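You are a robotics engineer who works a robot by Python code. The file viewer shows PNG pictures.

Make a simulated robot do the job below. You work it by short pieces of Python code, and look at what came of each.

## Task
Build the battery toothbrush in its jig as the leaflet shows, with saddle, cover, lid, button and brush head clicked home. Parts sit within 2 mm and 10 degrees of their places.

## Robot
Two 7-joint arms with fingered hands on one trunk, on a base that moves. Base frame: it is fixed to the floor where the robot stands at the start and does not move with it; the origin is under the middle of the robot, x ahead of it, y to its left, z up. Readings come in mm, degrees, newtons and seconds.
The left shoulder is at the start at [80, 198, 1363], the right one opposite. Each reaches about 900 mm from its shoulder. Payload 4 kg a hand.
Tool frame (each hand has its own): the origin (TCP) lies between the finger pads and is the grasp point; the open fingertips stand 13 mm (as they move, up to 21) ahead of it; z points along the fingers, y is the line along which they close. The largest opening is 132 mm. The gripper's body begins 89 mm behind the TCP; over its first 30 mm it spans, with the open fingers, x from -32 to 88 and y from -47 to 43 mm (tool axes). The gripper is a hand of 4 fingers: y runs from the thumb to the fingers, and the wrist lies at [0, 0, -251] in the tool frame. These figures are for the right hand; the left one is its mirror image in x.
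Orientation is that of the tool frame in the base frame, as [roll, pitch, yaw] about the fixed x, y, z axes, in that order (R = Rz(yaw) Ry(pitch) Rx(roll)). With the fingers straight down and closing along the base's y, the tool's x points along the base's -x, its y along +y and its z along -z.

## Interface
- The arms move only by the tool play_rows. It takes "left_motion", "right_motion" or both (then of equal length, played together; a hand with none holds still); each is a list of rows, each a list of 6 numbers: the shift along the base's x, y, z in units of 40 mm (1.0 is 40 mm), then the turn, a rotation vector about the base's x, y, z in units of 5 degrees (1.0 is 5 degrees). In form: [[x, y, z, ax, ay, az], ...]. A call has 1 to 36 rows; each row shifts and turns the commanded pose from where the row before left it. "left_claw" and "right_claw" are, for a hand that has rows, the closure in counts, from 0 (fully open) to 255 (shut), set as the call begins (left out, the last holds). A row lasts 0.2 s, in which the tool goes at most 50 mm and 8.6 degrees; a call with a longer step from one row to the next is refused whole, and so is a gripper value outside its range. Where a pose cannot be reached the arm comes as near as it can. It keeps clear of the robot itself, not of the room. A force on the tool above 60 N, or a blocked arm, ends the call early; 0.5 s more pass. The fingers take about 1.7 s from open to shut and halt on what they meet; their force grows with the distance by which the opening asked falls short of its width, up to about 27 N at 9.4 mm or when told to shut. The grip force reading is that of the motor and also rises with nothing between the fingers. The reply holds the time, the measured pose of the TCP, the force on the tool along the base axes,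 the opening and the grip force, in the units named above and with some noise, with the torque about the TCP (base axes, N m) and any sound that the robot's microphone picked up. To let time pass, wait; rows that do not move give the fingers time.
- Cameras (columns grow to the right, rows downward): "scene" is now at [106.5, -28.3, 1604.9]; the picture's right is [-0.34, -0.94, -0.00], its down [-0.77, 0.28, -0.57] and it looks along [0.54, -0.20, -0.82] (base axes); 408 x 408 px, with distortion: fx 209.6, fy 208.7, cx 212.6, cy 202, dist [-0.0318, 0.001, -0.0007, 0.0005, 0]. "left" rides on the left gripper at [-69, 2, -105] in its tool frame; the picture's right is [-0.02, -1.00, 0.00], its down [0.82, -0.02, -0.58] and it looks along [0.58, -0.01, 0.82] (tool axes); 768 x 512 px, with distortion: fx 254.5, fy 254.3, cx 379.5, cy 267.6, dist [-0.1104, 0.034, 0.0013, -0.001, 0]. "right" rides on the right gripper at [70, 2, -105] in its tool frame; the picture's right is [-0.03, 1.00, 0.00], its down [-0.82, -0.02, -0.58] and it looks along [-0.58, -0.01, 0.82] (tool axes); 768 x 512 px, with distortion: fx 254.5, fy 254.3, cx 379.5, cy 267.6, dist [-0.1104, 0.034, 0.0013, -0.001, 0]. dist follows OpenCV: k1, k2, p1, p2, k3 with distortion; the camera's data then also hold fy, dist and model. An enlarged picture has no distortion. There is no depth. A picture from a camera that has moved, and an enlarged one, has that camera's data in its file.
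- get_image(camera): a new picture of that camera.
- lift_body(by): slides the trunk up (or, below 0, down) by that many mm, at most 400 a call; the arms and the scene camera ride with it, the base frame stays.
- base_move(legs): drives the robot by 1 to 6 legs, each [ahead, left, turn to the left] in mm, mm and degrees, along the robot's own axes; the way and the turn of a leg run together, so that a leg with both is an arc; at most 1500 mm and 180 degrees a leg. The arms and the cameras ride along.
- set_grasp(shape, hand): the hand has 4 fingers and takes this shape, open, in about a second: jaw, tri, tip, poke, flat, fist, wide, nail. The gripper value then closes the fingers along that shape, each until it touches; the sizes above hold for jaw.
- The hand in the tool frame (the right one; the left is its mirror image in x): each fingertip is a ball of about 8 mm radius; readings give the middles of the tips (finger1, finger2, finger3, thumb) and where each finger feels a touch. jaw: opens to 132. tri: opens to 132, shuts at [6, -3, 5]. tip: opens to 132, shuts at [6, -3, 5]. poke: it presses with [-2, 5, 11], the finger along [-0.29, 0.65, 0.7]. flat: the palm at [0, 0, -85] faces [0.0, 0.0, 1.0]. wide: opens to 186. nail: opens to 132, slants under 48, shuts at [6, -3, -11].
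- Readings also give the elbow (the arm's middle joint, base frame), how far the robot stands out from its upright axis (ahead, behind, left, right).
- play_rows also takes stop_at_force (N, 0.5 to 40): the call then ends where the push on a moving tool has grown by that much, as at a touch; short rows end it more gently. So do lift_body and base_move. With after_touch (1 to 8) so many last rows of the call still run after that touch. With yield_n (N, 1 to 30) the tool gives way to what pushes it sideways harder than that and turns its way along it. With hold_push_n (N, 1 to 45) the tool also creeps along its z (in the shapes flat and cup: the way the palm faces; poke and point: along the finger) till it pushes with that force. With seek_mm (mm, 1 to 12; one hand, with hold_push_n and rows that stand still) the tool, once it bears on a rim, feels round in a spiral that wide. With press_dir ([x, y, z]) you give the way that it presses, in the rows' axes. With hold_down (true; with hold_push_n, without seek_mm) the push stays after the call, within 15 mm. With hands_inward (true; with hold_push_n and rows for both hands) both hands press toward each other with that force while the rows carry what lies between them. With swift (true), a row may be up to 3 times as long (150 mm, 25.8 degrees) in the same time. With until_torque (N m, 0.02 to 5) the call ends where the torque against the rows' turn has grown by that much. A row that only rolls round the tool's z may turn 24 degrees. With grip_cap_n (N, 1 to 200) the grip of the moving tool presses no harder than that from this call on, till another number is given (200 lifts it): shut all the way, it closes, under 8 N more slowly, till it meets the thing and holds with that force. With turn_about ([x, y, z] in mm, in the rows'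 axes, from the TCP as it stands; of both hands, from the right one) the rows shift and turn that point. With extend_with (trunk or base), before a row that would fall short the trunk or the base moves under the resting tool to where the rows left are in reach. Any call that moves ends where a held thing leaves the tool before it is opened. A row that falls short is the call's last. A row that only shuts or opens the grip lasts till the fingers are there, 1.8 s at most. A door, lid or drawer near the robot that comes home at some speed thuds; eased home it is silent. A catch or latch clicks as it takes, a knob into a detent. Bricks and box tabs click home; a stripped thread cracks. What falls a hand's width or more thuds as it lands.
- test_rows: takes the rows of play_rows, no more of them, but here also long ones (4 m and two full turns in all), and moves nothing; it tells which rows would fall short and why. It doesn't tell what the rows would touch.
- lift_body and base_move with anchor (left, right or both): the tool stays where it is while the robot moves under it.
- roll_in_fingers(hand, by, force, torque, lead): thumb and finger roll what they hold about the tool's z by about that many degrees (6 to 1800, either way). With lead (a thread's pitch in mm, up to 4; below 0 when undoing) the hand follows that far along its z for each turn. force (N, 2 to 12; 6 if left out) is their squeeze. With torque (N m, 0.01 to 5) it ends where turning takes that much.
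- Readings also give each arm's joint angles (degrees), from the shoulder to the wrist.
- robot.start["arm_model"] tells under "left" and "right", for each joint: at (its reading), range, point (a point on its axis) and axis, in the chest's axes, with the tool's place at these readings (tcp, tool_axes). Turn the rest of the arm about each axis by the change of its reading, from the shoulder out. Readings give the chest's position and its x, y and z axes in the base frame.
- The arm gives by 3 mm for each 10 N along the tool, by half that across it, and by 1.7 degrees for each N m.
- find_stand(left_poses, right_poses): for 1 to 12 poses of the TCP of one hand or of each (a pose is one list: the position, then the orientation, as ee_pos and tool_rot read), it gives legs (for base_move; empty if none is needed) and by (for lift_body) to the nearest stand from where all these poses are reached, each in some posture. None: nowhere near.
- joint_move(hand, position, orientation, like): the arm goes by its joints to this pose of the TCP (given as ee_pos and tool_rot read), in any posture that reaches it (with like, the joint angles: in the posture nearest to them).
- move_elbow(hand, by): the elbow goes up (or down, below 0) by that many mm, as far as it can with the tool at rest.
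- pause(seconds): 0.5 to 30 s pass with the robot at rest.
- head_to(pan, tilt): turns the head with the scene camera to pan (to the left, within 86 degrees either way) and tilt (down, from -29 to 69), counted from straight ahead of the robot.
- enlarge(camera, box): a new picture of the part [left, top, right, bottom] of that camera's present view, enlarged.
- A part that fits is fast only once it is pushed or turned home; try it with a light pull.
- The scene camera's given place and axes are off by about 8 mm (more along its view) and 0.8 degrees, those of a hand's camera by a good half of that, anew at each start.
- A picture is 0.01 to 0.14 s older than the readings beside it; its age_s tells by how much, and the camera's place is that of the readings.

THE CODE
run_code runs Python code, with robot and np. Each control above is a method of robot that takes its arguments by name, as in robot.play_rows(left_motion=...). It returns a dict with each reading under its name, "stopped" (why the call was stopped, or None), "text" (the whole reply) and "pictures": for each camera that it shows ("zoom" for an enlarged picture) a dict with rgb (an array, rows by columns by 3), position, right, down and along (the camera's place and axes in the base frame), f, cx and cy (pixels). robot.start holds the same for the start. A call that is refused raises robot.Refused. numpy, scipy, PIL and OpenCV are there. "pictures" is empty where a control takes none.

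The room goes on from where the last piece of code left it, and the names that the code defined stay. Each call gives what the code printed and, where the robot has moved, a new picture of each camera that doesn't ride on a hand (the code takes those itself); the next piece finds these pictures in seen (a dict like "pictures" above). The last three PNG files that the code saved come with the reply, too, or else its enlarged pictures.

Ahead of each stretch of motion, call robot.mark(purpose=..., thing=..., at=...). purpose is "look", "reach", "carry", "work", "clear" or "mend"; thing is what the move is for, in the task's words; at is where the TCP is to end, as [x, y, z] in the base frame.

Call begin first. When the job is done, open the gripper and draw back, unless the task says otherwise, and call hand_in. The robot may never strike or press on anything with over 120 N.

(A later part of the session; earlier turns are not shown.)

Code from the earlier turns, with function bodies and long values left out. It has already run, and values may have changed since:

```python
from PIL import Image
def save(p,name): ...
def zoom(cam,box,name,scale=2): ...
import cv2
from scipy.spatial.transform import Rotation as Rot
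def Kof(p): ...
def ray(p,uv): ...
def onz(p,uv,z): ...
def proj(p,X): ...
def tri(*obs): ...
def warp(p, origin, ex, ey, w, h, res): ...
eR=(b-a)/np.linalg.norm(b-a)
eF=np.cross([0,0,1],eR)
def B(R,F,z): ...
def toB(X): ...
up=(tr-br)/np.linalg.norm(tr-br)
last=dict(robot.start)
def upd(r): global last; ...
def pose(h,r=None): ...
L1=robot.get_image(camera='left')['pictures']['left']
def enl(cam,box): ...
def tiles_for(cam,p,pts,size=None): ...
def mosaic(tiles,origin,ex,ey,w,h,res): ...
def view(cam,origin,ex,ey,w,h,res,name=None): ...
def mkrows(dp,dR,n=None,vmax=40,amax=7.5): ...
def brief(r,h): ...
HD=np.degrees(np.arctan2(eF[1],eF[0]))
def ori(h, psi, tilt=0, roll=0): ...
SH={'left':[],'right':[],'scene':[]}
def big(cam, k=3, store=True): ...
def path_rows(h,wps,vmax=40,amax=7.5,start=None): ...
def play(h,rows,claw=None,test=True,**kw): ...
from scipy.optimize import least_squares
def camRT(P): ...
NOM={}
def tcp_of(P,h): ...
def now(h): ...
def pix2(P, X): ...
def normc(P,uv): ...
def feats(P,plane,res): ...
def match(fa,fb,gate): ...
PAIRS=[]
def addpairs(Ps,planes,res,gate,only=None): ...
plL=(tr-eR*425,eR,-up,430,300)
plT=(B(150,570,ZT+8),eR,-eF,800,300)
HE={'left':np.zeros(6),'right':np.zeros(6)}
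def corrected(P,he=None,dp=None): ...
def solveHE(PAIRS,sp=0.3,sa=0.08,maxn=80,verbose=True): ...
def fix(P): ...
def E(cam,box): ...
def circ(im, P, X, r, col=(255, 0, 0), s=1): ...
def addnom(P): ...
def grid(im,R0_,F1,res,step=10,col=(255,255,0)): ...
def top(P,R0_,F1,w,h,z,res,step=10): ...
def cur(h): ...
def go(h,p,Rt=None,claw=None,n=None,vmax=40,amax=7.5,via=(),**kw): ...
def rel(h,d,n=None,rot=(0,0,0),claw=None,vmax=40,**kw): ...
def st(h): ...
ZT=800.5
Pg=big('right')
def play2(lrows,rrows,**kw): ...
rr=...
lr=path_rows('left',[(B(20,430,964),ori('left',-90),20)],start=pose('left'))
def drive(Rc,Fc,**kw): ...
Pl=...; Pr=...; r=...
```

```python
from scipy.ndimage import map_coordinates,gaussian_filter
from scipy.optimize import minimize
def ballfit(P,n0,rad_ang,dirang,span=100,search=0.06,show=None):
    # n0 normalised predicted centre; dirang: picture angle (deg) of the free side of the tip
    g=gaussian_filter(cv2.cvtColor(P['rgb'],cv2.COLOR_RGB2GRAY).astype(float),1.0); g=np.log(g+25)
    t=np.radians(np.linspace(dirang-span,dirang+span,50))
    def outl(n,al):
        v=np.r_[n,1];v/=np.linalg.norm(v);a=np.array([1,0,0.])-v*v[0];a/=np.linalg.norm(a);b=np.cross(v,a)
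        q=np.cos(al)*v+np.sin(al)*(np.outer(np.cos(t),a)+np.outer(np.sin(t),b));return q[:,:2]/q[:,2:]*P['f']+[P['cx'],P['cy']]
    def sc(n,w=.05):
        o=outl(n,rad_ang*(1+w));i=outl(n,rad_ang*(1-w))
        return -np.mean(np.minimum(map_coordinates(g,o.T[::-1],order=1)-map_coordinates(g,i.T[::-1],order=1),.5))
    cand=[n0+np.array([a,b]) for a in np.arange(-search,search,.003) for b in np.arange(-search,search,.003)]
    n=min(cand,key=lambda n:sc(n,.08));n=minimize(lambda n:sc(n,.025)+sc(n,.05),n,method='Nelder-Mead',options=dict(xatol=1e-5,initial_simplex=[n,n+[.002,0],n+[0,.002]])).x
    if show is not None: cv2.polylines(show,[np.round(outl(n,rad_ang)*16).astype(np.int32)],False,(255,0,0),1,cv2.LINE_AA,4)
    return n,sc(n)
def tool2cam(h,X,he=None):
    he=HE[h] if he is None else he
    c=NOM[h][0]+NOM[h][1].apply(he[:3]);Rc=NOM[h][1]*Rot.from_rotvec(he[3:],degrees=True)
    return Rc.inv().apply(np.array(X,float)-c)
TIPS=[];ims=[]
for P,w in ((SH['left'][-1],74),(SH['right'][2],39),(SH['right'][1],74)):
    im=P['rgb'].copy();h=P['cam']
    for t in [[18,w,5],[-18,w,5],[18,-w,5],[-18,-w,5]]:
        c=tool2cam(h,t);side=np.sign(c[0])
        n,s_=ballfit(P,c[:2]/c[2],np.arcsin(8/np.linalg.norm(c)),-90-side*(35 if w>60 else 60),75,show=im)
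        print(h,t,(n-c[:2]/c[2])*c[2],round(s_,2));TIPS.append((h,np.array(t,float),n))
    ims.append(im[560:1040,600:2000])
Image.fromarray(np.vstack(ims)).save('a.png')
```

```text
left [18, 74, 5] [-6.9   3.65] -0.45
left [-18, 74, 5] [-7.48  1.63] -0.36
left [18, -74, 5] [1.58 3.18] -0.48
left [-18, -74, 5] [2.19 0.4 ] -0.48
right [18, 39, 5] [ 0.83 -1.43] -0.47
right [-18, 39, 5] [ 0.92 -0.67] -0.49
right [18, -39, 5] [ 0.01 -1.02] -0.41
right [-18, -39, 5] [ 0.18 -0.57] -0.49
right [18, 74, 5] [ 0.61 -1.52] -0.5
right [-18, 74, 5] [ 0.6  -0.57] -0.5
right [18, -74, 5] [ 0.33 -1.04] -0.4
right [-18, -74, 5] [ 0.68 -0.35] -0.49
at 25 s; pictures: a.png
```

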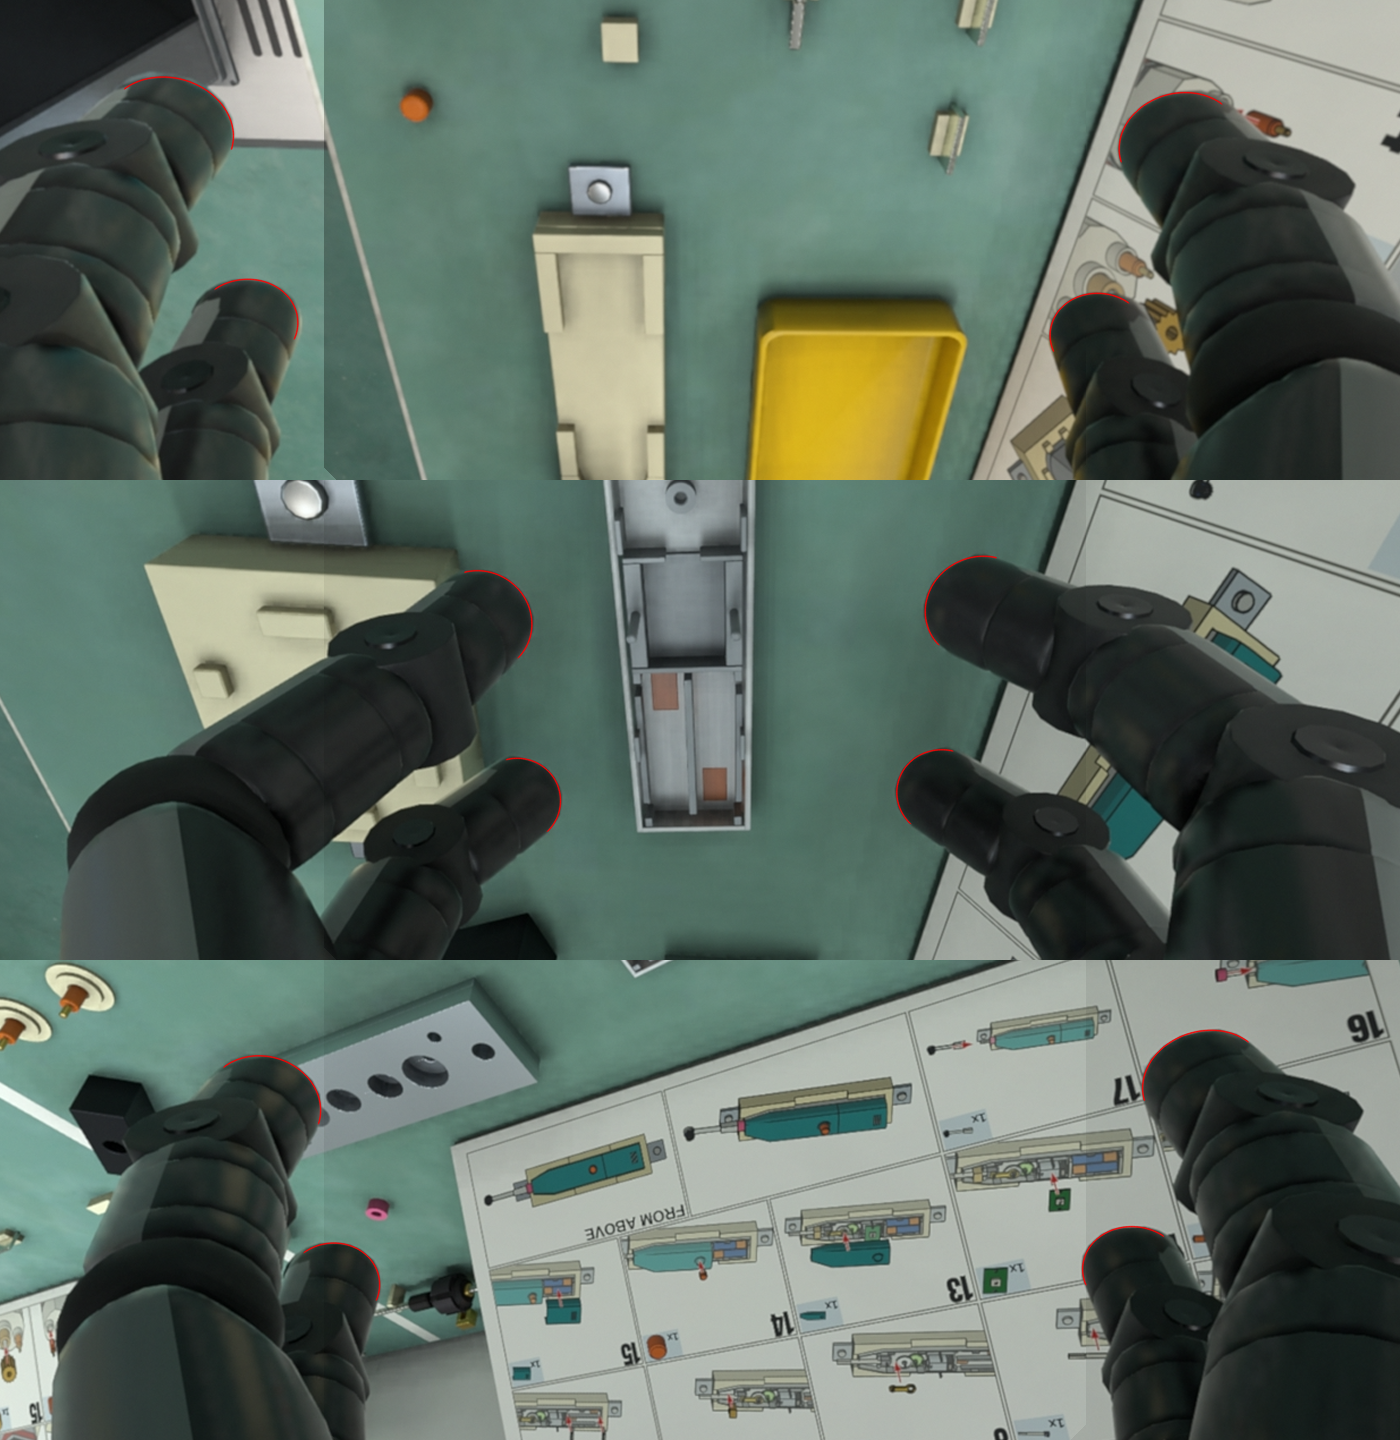

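```python
HE['scene']=np.zeros(6);CAMS=['left','right','scene']
def solveHE(PAIRS,sp=0.8,sa=0.12,maxn=60,verbose=1):
    pics=[]
    for a,b,_,_ in PAIRS:
        for q in(a,b):
            if not any(q is x for x in pics): pics.append(q)
    idx=lambda q:[i for i,x in enumerate(pics) if x is q][0]
    rng=np.random.default_rng(0);PP=[]
    for a,b,na,nb in PAIRS:
        s=rng.permutation(len(na))[:maxn]
        PP.append((idx(a),idx(b),np.c_[na[s],np.ones(len(s))],np.c_[nb[s],np.ones(len(s))],np.hypot(0.6/a['f'],0.6/b['f'])))
    base=[camRT(q) for q in pics]
    def res(x,split=False):
        he={c:x[6*i:6*i+6] for i,c in enumerate(CAMS)};hr={c:Rot.from_rotvec(he[c][3:],degrees=True).as_matrix() for c in CAMS}
        D=x[18:].reshape(-1,6);DR=Rot.from_rotvec(D[:,3:],degrees=True).as_matrix();cs=[]
        for i,q in enumerate(pics):
            M=BM[i];cs.append((base[i][0]+M@he[q['cam']][:3]+D[i,:3],DR[i]@M@hr[q['cam']]))
        out=[]
        for i,j,na,nb,sig in PP:
            va=na@cs[i][1].T;vb=nb@cs[j][1].T;t=cs[j][0]-cs[i][0]
            T=np.array([[0,-t[2],t[1]],[t[2],0,-t[0]],[-t[1],t[0],0]]);ga=vb@T;gb=va@T.T
            out.append((va*ga).sum(1)/np.sqrt((ga**2).sum(1)+(gb**2).sum(1))/sig*1.41)
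        tp=[]
        for h,t,n in TIPS:
            c=tool2cam(h,t,he[h]);tp+=list((c[:2]-n*c[2])/0.25)
        if split: return out,tp
        r=np.concatenate(out); r=np.sign(r)*np.sqrt(2*np.log1p(r*r/2))
        pr=np.concatenate([x[:18]/np.array([3,3,6,.35,.35,.35]*2+[6,6,10,.6,.6,.6]),x[18:]/np.tile([sp]*3+[sa]*3,len(pics))])
        return np.concatenate([r,tp,pr])
    BM=[b[1].as_matrix() for b in base]
    x=np.r_[HE['left'],HE['right'],HE['scene'],np.zeros(6*len(pics))]
    s=least_squares(res,x,x_scale=np.tile([1,1,1,.2,.2,.2],3+len(pics)),max_nfev=30)
    sd=np.sqrt(np.diag(np.linalg.inv(s.jac.T@s.jac)))
    for i,c in enumerate(CAMS): print(c,s.x[6*i:6*i+6],sd[6*i:6*i+6])
    if verbose>1:
        for i,q in enumerate(pics): print(q['cam'],q.get('t'),s.x[18+6*i:24+6*i])
    o,tp=res(s.x,True);print('med',np.median(np.abs(np.concatenate(o))),'tips',np.std(tp)*.25)
    for i,c in enumerate(CAMS): HE[c]=s.x[6*i:6*i+6].copy()
    return s,pics
Ps=big('scene',5)
plL2=(B(960,578,ZT)+up*300,eR,-up,440,300); plT2=(B(700,580,ZT+8),eR,-eF,900,310)
addpairs([Pr,Pl,Ps],[plL2,plT2],0.4,25)
addpairs([SH['right'][2],SH['right'][3],SH['right'][4]],[plL,plT],0.3,10)
s,pics=solveHE(PAIRS,verbose=2)
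M,tl=view('scene',B(880,780,ZT+8),eR,-eF,900,520,0.55)
for q in tl:q['cam']='scene'
Image.fromarray(top(tl,880,780,900,520,ZT+8,0.55,50)).save('a.png')
```

```text
0 1 162; 0 2 314; 1 2 276; 
0 1 8; 0 2 10; 1 2 27; 
0 1 60; 0 2 62; 1 2 213; 
0 1 117; 0 2 95; 1 2 386; 
left [ 3.26 -2.66  7.58 -0.06 -0.27  0.37] [0.35 0.3  0.19 0.12 0.11 0.08]
right [-5.35  0.28 -0.56  0.27 -0.43 -0.05] [0.25 0.19 0.18 0.07 0.08 0.06]
scene [-0.36 -4.91 -2.07  0.41  0.22  0.08] [2.99 3.21 2.19 0.23 0.22 0.16]
right None [-0.69  0.46  0.52  0.09 -0.02 -0.05]
right None [-0.35 -0.29  0.19 -0.03 -0.05 -0.  ]
right 4.8 [ 0.45 -0.65 -0.05  0.02 -0.01 -0.09]
right 5.8 [ 0.19  0.74 -0.44 -0.09 -0.11  0.21]
right 8.1 [ 0.11  0.1   0.35  0.04 -0.01 -0.07]
left 4.8 [ 0.35 -0.66 -0.61 -0.08  0.02 -0.01]
left None [-0.51 -0.06  0.16 -0.02  0.07  0.01]
right 24.5 [ 0.3   0.13  0.15  0.01 -0.05  0.01]
left 24.5 [-0.36 -0.14 -0.21  0.03  0.06 -0.07]
scene 24.5 [ 0.06  0.01  0.06 -0.   -0.02 -0.01]
right 9.1 [ 0.61 -0.51  0.1   0.01  0.05  0.  ]
right 11.3 [-0.16  0.87 -0.21  0.1   0.03  0.04]
med 0.39723615982759186 tips 0.2628625943795045
at 25 s; pictures: a.png
```

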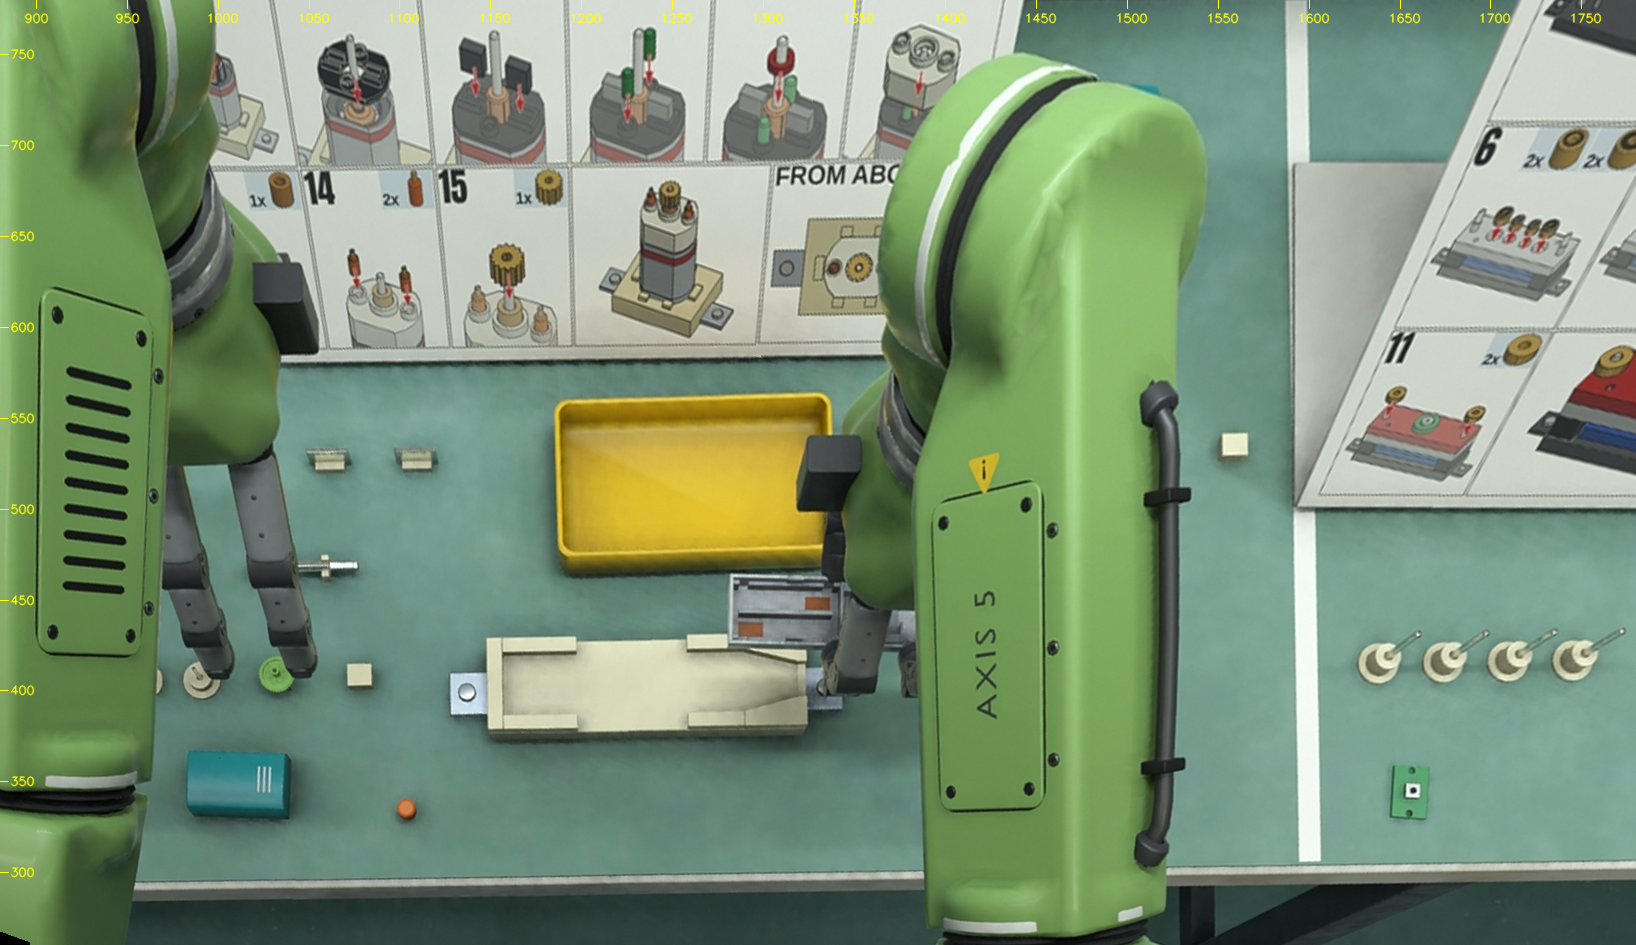

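```python
def shot(cam,R0_,F1,w,h,z):
    p=robot.get_image(camera=cam)['pictures'][cam];p['cam']=cam
    pts=[B(R0_+a*w,F1-b*h,z) for a in (0,.5,1) for b in (0,.5,1)]
    tl=tiles_for(cam,fix(p),pts)
    for q in tl:q['cam']=cam;q['t']=last['time']
    return tl
JL=shot('left',1120,440,230,80,815);JS=shot('scene',1120,440,230,80,815)
pr,_=now('right');print(toB(pr),toB(pose('right')[0]))
HS=shot('right',1255,435,190,70,915)
zr=toB(pr)[2]-(814.5-811.5)
Image.fromarray(np.vstack([top(JL,1120,440,230,80,817,0.15),top(JS,1120,440,230,80,817,0.15),top(HS,1240,435,230,70,zr,0.15)])).save('a.png')
```

```text
[1341.99  396.99  919.42] [1340.95  397.06  918.5 ]
at 25 s; pictures: a.png
```

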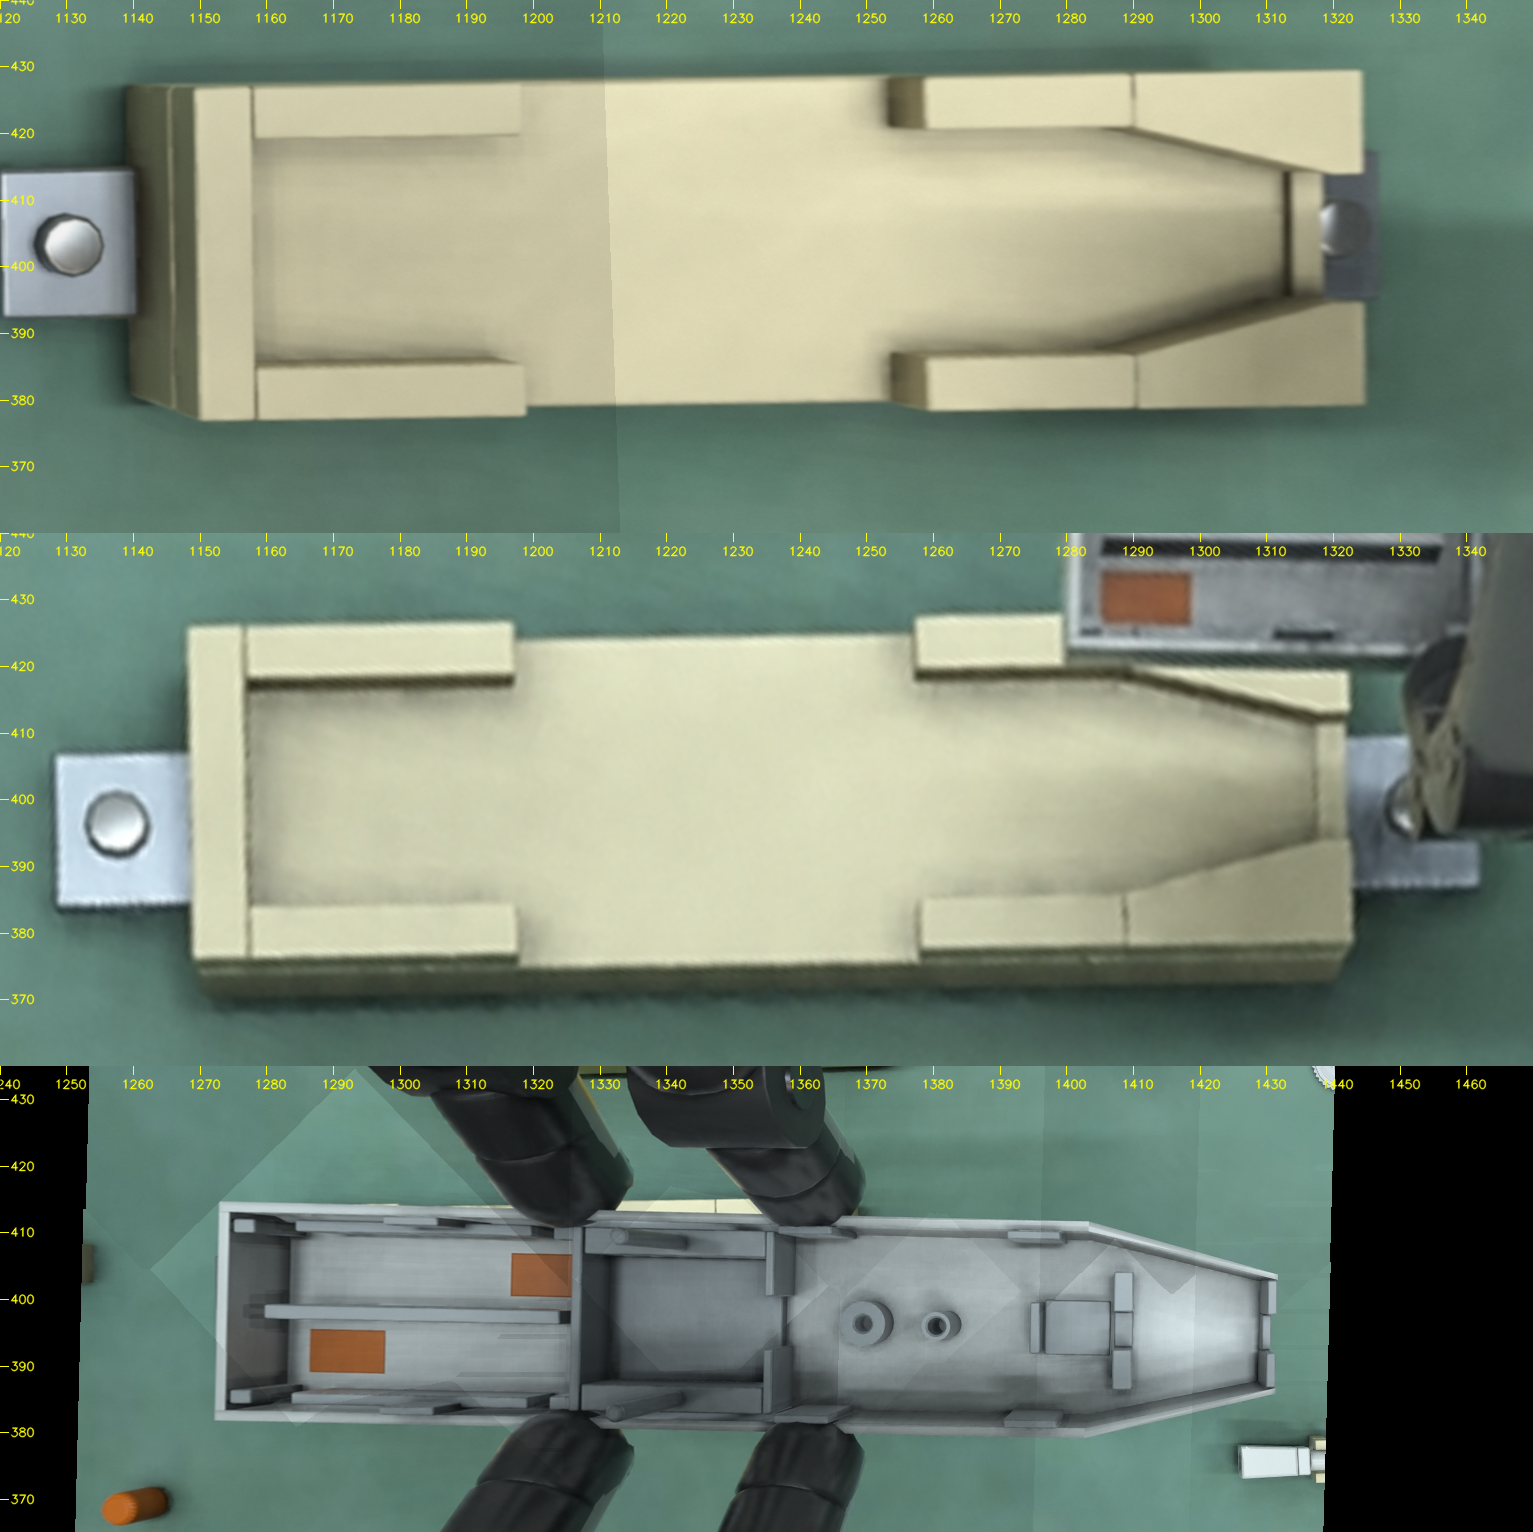

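```python
b,e=st('right')
robot.mark(purpose='carry',thing='shell',at=list(B(1226.5,403.3,828)))
Rt=ori('right',e[0]+2.13)
r=go('right',B(1226.5,403.3,838),Rt,via=[(B(1240,402.5,870),Rt,4)],n=3)
b,e=st('right')
HS=shot('right',1140,440,200,75,825);JL=shot('left',1140,440,200,75,825)
Image.fromarray(np.vstack([top(HS,1135,440,200,75,819.5,0.14),top(JL,1135,440,200,75,819.5,0.14)])).save('a.png')
```

```text
right TCP [1341.99  396.99  919.42] psi,tilt,roll [90.12  0.1   0.28]
t=26.5 right B=[1223.07  402.74  837.4 ] rot=[179.8   0.2 -64.1] F=[-0.81 -0.84 -1.  ] w=28.1 g=14.3 stop=None right joints allow a turn about the tool's z of: [200.0, -160.0]
right TCP [1223.45  403.32  839.07] psi,tilt,roll [92.05  0.22  0.1 ]
at 26 s; pictures: scene, a.png
```

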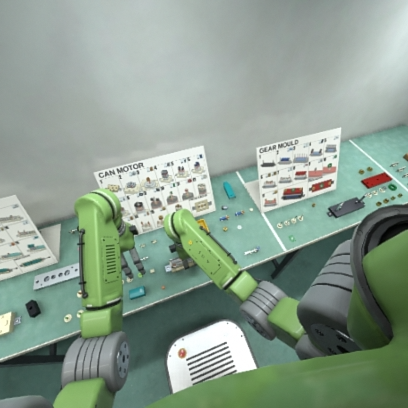

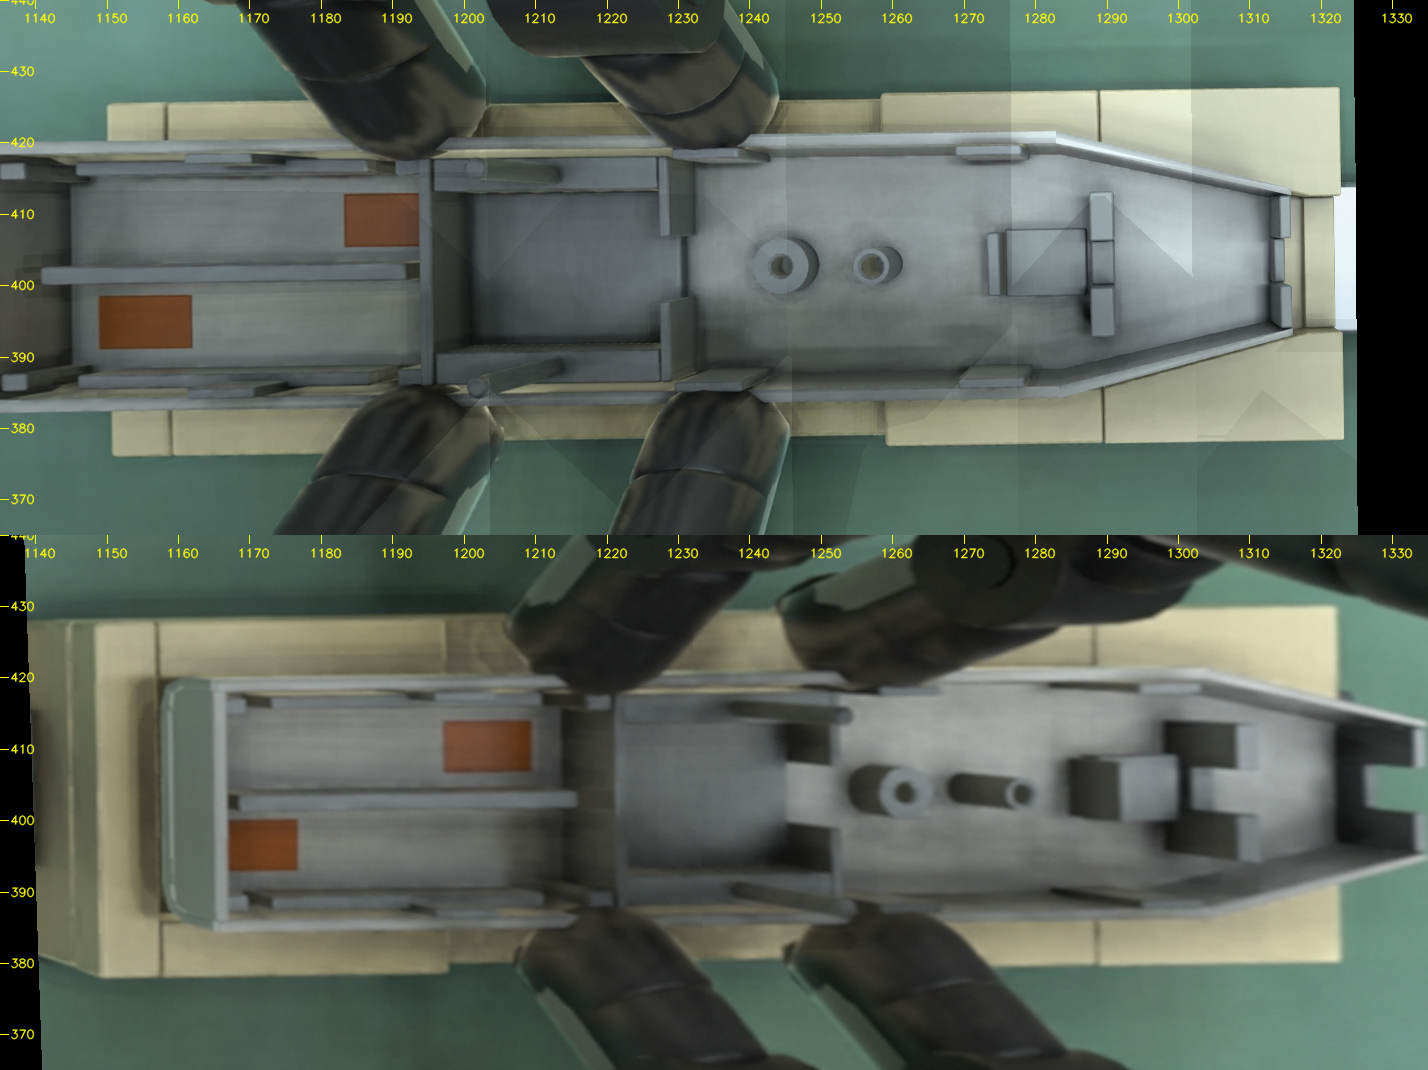

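```python
print(toB(fix(HS[0])['position']),toB(fix(JL[0])['position']))
r=rel('right',[3.9,-1.1,-3],n=2)
b,e=st('right')
HS=shot('right',1140,440,200,75,825);JL=shot('left',1140,440,200,75,825)
print(toB(fix(HS[0])['position']),toB(fix(JL[0])['position']))
Image.fromarray(np.vstack([top(HS,1135,440,200,75,819.5,0.14),top(JL,1135,440,200,75,819.5,0.14)])).save('a.png')
```

```text
[1293.91  409.68  944.41] [ 987.37  433.86 1063.57]
t=27.1 right B=[1228.13  402.58  835.7 ] rot=[179.9   0.3 -64. ] F=[0.08 0.18 0.2 ] w=28.1 g=13.9 stop=None right joints allow a turn about the tool's z of: [200.0, -160.0]
right TCP [1227.96  402.65  836.03] psi,tilt,roll [91.98  0.27 -0.  ]
[1298.52  408.73  941.32] [ 987.47  433.82 1063.67]
at 27 s; pictures: scene, a.png
```

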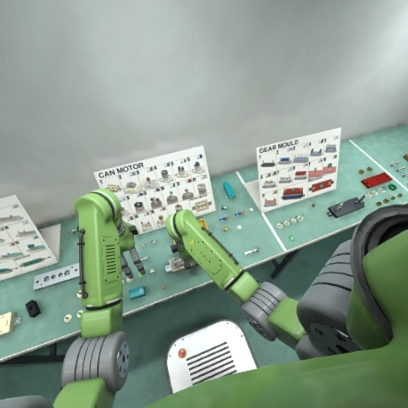

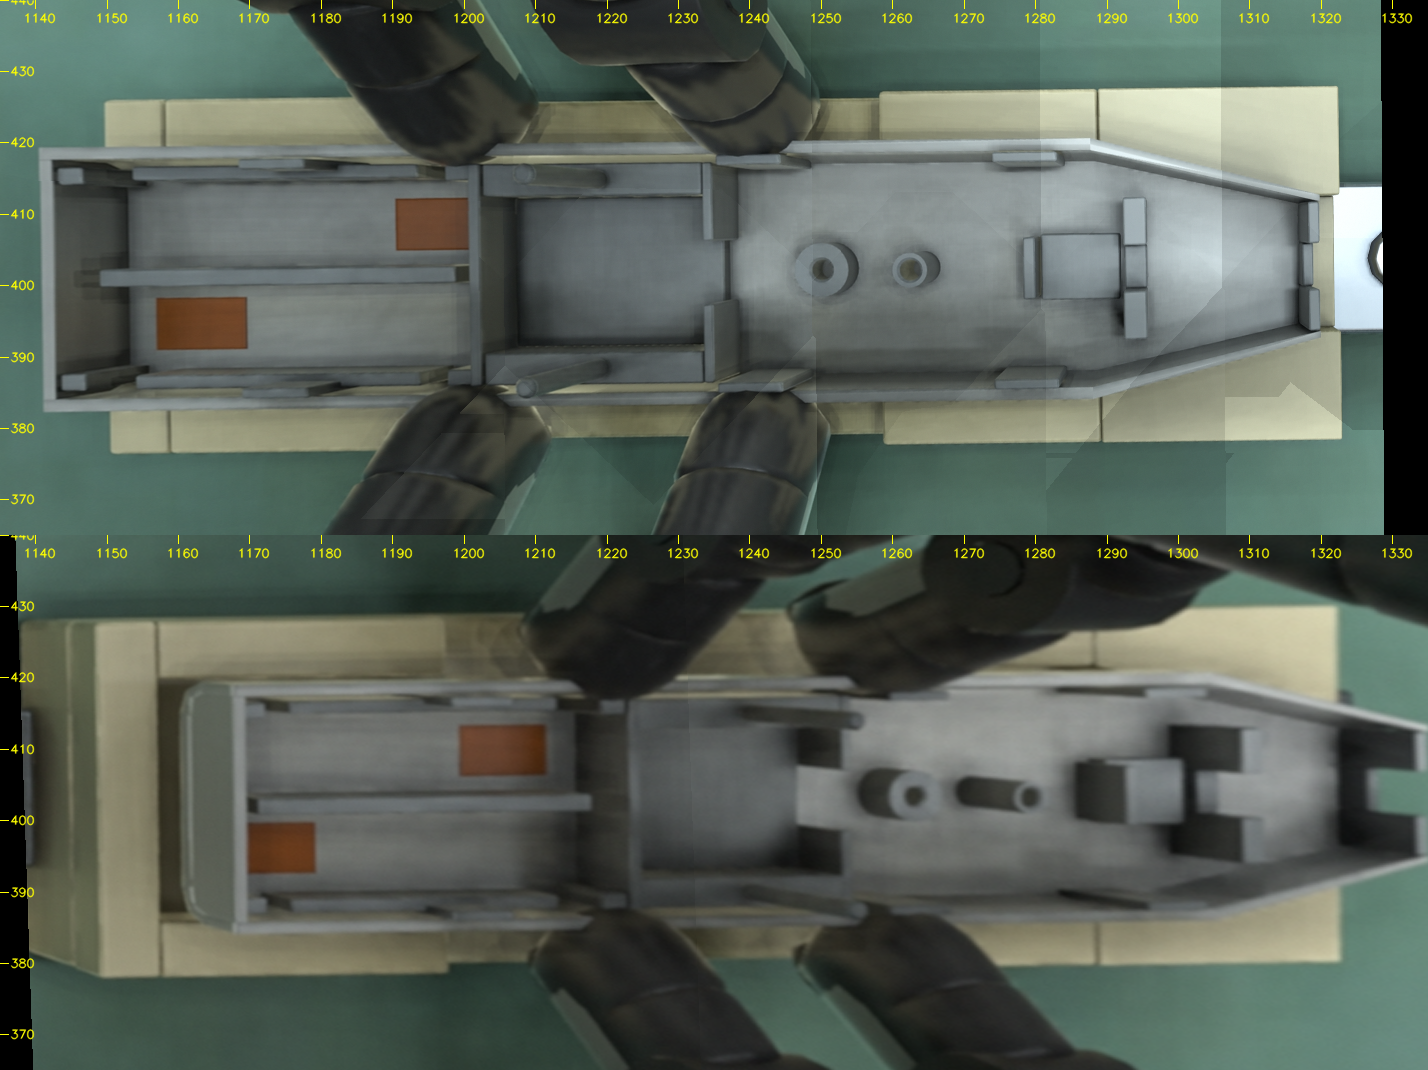

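```python
r=rel('right',[-0.2,-0.2,-11],n=8,stop_at_force=4)
b,e=st('right');print(r.get('right_touch'),r['right_ft_torque'])
HS=shot('right',1140,440,200,75,825);JL=shot('left',1140,440,200,75,825)
print(toB(fix(HS[0])['position']),toB(fix(JL[0])['position']))
Image.fromarray(np.vstack([top(HS,1135,440,200,75,819.5,0.14),top(JL,1135,440,200,75,819.5,0.14)])).save('a.png')
```

```text
t=28.9 right B=[1227.78  401.53  826.3 ] rot=[-179.9    0.3  -64.2] F=[ 1.22 -1.2   4.1 ] w=28.1 g=14.2 stop=None right joints allow a turn about the tool's z of: [190.0, -160.0]
right TCP [1228.38  402.31  826.58] psi,tilt,roll [92.02  0.15 -0.  ]
[[18.8, 17.0, 5.5], [-17.7, 15.4, 4.8], [-18.7, -16.8, 4.1], [18.1, -16.9, 5.8]] [-0.07, -0.04, 0.0]
[1298.71  408.43  932.02] [ 987.44  433.51 1063.77]
at 29 s; pictures: scene, a.png
```

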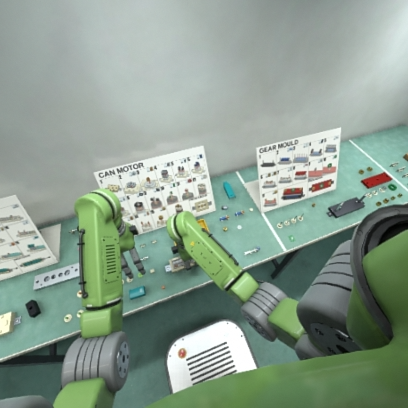

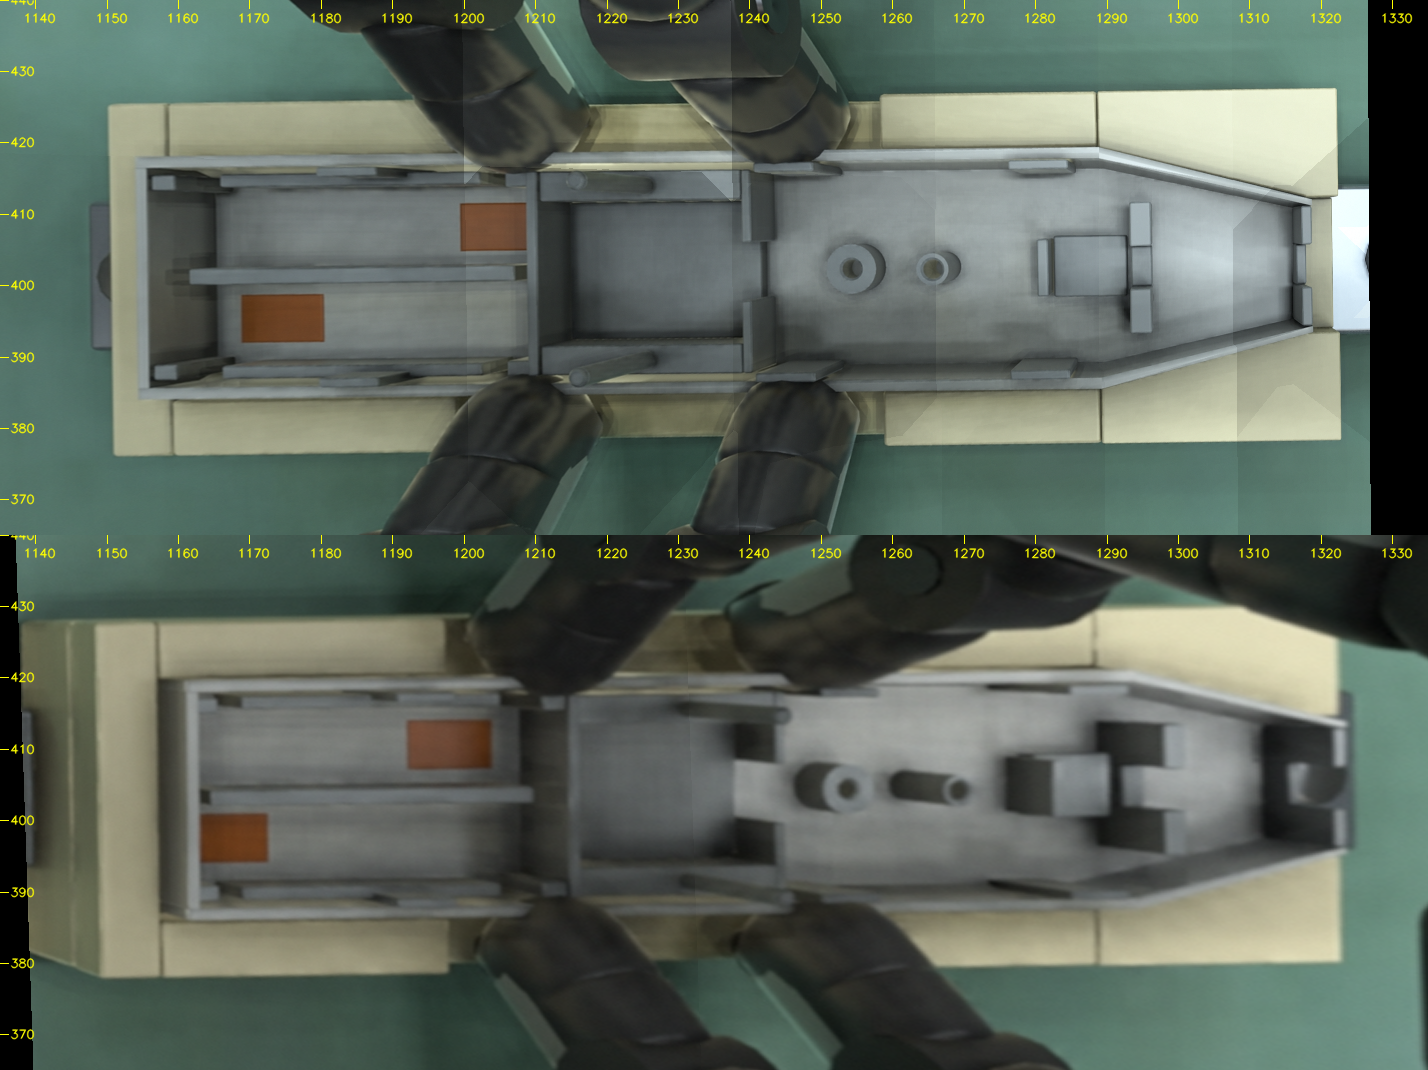

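```python
robot.mark(purpose='clear',thing='shell',at=list(B(1400,404,872)))
r=rel('right',[0,0,0.5],n=1,claw=160)
Rt=ori('right',91)
r=go('right',B(1400,404,875),Rt,via=[(B(1229,402,865),Rt,2)])
def Z(cam,X,mm=30,store=None):
    # one enlarged picture round the point X, about mm wide (never past 6x)
    p=robot.get_image(camera=cam)['pictures'][cam];p['cam']=cam;pf=fix(p);H,W=p['rgb'].shape[:2]
    uv=pix2(pf,np.array(X,float))[0];d=np.linalg.norm(np.array(X)-pf['position'])
    w=max(W/6,mm/d*p['f']*1.1);h=w*H/W
    l=np.clip(uv[0]-w/2,0,W-w);t=np.clip(uv[1]-h/2,0,H-h)
    q=E(cam,[l,t,l+w,t+h]);q['t']=last['time'];return q
def face(q,X,mm,px=600,ticks=True):
    # square cut-out round X, turned so that z is up; returns picture and a camera dict for it
    qf=fix(q);X=np.array(X,float);v=X-qf['position'];d=np.linalg.norm(v);v/=d
    rt=np.cross(v,[0,0,1.]) if abs(v[2])<.97 else eR-v*(v@eR);rt/=np.linalg.norm(rt);dn=np.cross(v,rt);res=mm/px
    im,m=warp(qf,X-rt*mm/2-dn*mm/2,rt,dn,mm+1e-6,mm+1e-6,res)
    C=dict(position=qf['position'],right=rt,down=dn,along=v,f=d/res,cx=px/2-.5,cy=px/2-.5,rgb=im,fixed=True,cam=q['cam'])
    return C
def show(Cs,name='a.png',cols=3,marks=()):
    ims=[]
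    for C in Cs:
        im=C['rgb'].copy();n=im.shape[0]
        for k in range(0,n,50):
            cv2.line(im,(k,0),(k,6),(255,255,0),1);cv2.line(im,(0,k),(6,k),(255,255,0),1)
            if k%100==0 and k: cv2.putText(im,str(k),(k-12,18),0,.35,(255,255,0),1,cv2.LINE_AA);cv2.putText(im,str(k),(8,k+4),0,.35,(255,255,0),1,cv2.LINE_AA)
        for X in marks:
            X=np.atleast_2d(X);u=pix2(C,X)
            if len(u)==1: cv2.drawMarker(im,tuple(int(round(a)) for a in u[0]),(255,0,0),cv2.MARKER_CROSS,11,1)
            else: cv2.polylines(im,[np.round(u*16).astype(np.int32)],False,(255,0,0),1,cv2.LINE_AA,4)
        ims.append(im)
    while len(ims)%cols and len(ims)>cols: ims.append(np.zeros_like(ims[0]))
    Image.fromarray(np.vstack([np.hstack(ims[i:i+cols]) for i in range(0,len(ims),cols)])).save(name)
Cs=[face(Z(c,X),X,44,500) for X in (B(987,408,808),B(1031,408,806)) for c in('left','scene','right')]
show(Cs)
```

```text
t=30.4 right B=[1229.31  402.27  825.  ] rot=[180.    0.3 -64.2] F=[ 0.4  -0.83  0.  ] w=49.2 g=0.1 stop=None right joints allow a turn about the tool's z of: [190.0, -160.0]
t=32.5 right B=[1400.13  402.8   875.2 ] rot=[-179.9    0.   -64.8] F=[-0.04 -0.09  0.9 ] w=49.1 g=0.0 stop=None right joints allow a turn about the tool's z of: [240.0, -130.0]
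at 32 s; pictures: scene, a.png
```

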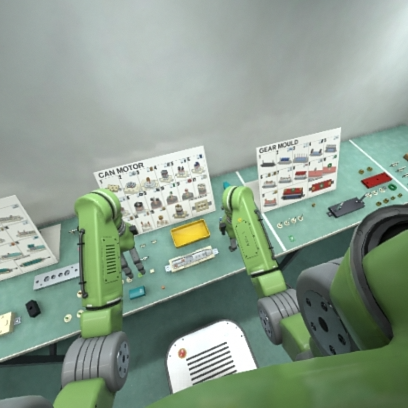

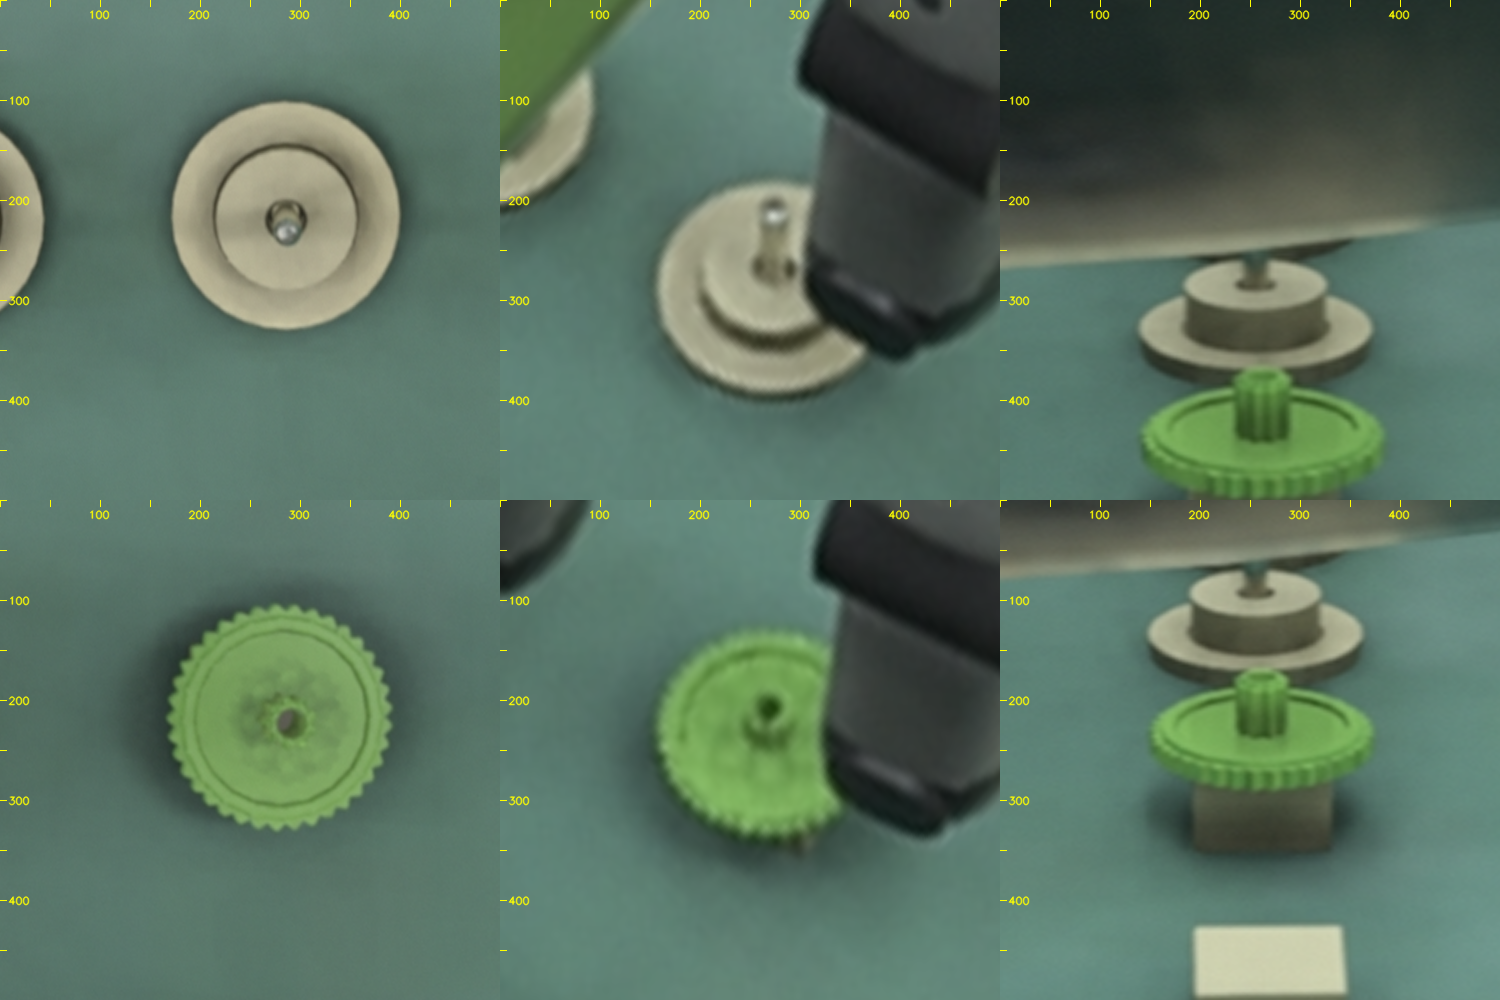

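```python
HSseat=HS
JR=shot('right',1140,440,200,75,822);JL=shot('left',1140,440,200,75,822);JS=shot('scene',1140,440,200,75,822)
for q in (JR,JL,JS,HSseat):print(toB(fix(q[0])['position']))
Image.fromarray(np.vstack([top(q,1145,430,190,55,820,0.125) for q in (JR,JL,JS)])).save('a.png')
```

```text
[1469.59  408.41  980.44]
[ 987.74  433.7  1063.77]
[1208.4    98.12 1611.02]
[1298.71  408.43  932.02]
at 32 s; pictures: a.png
```

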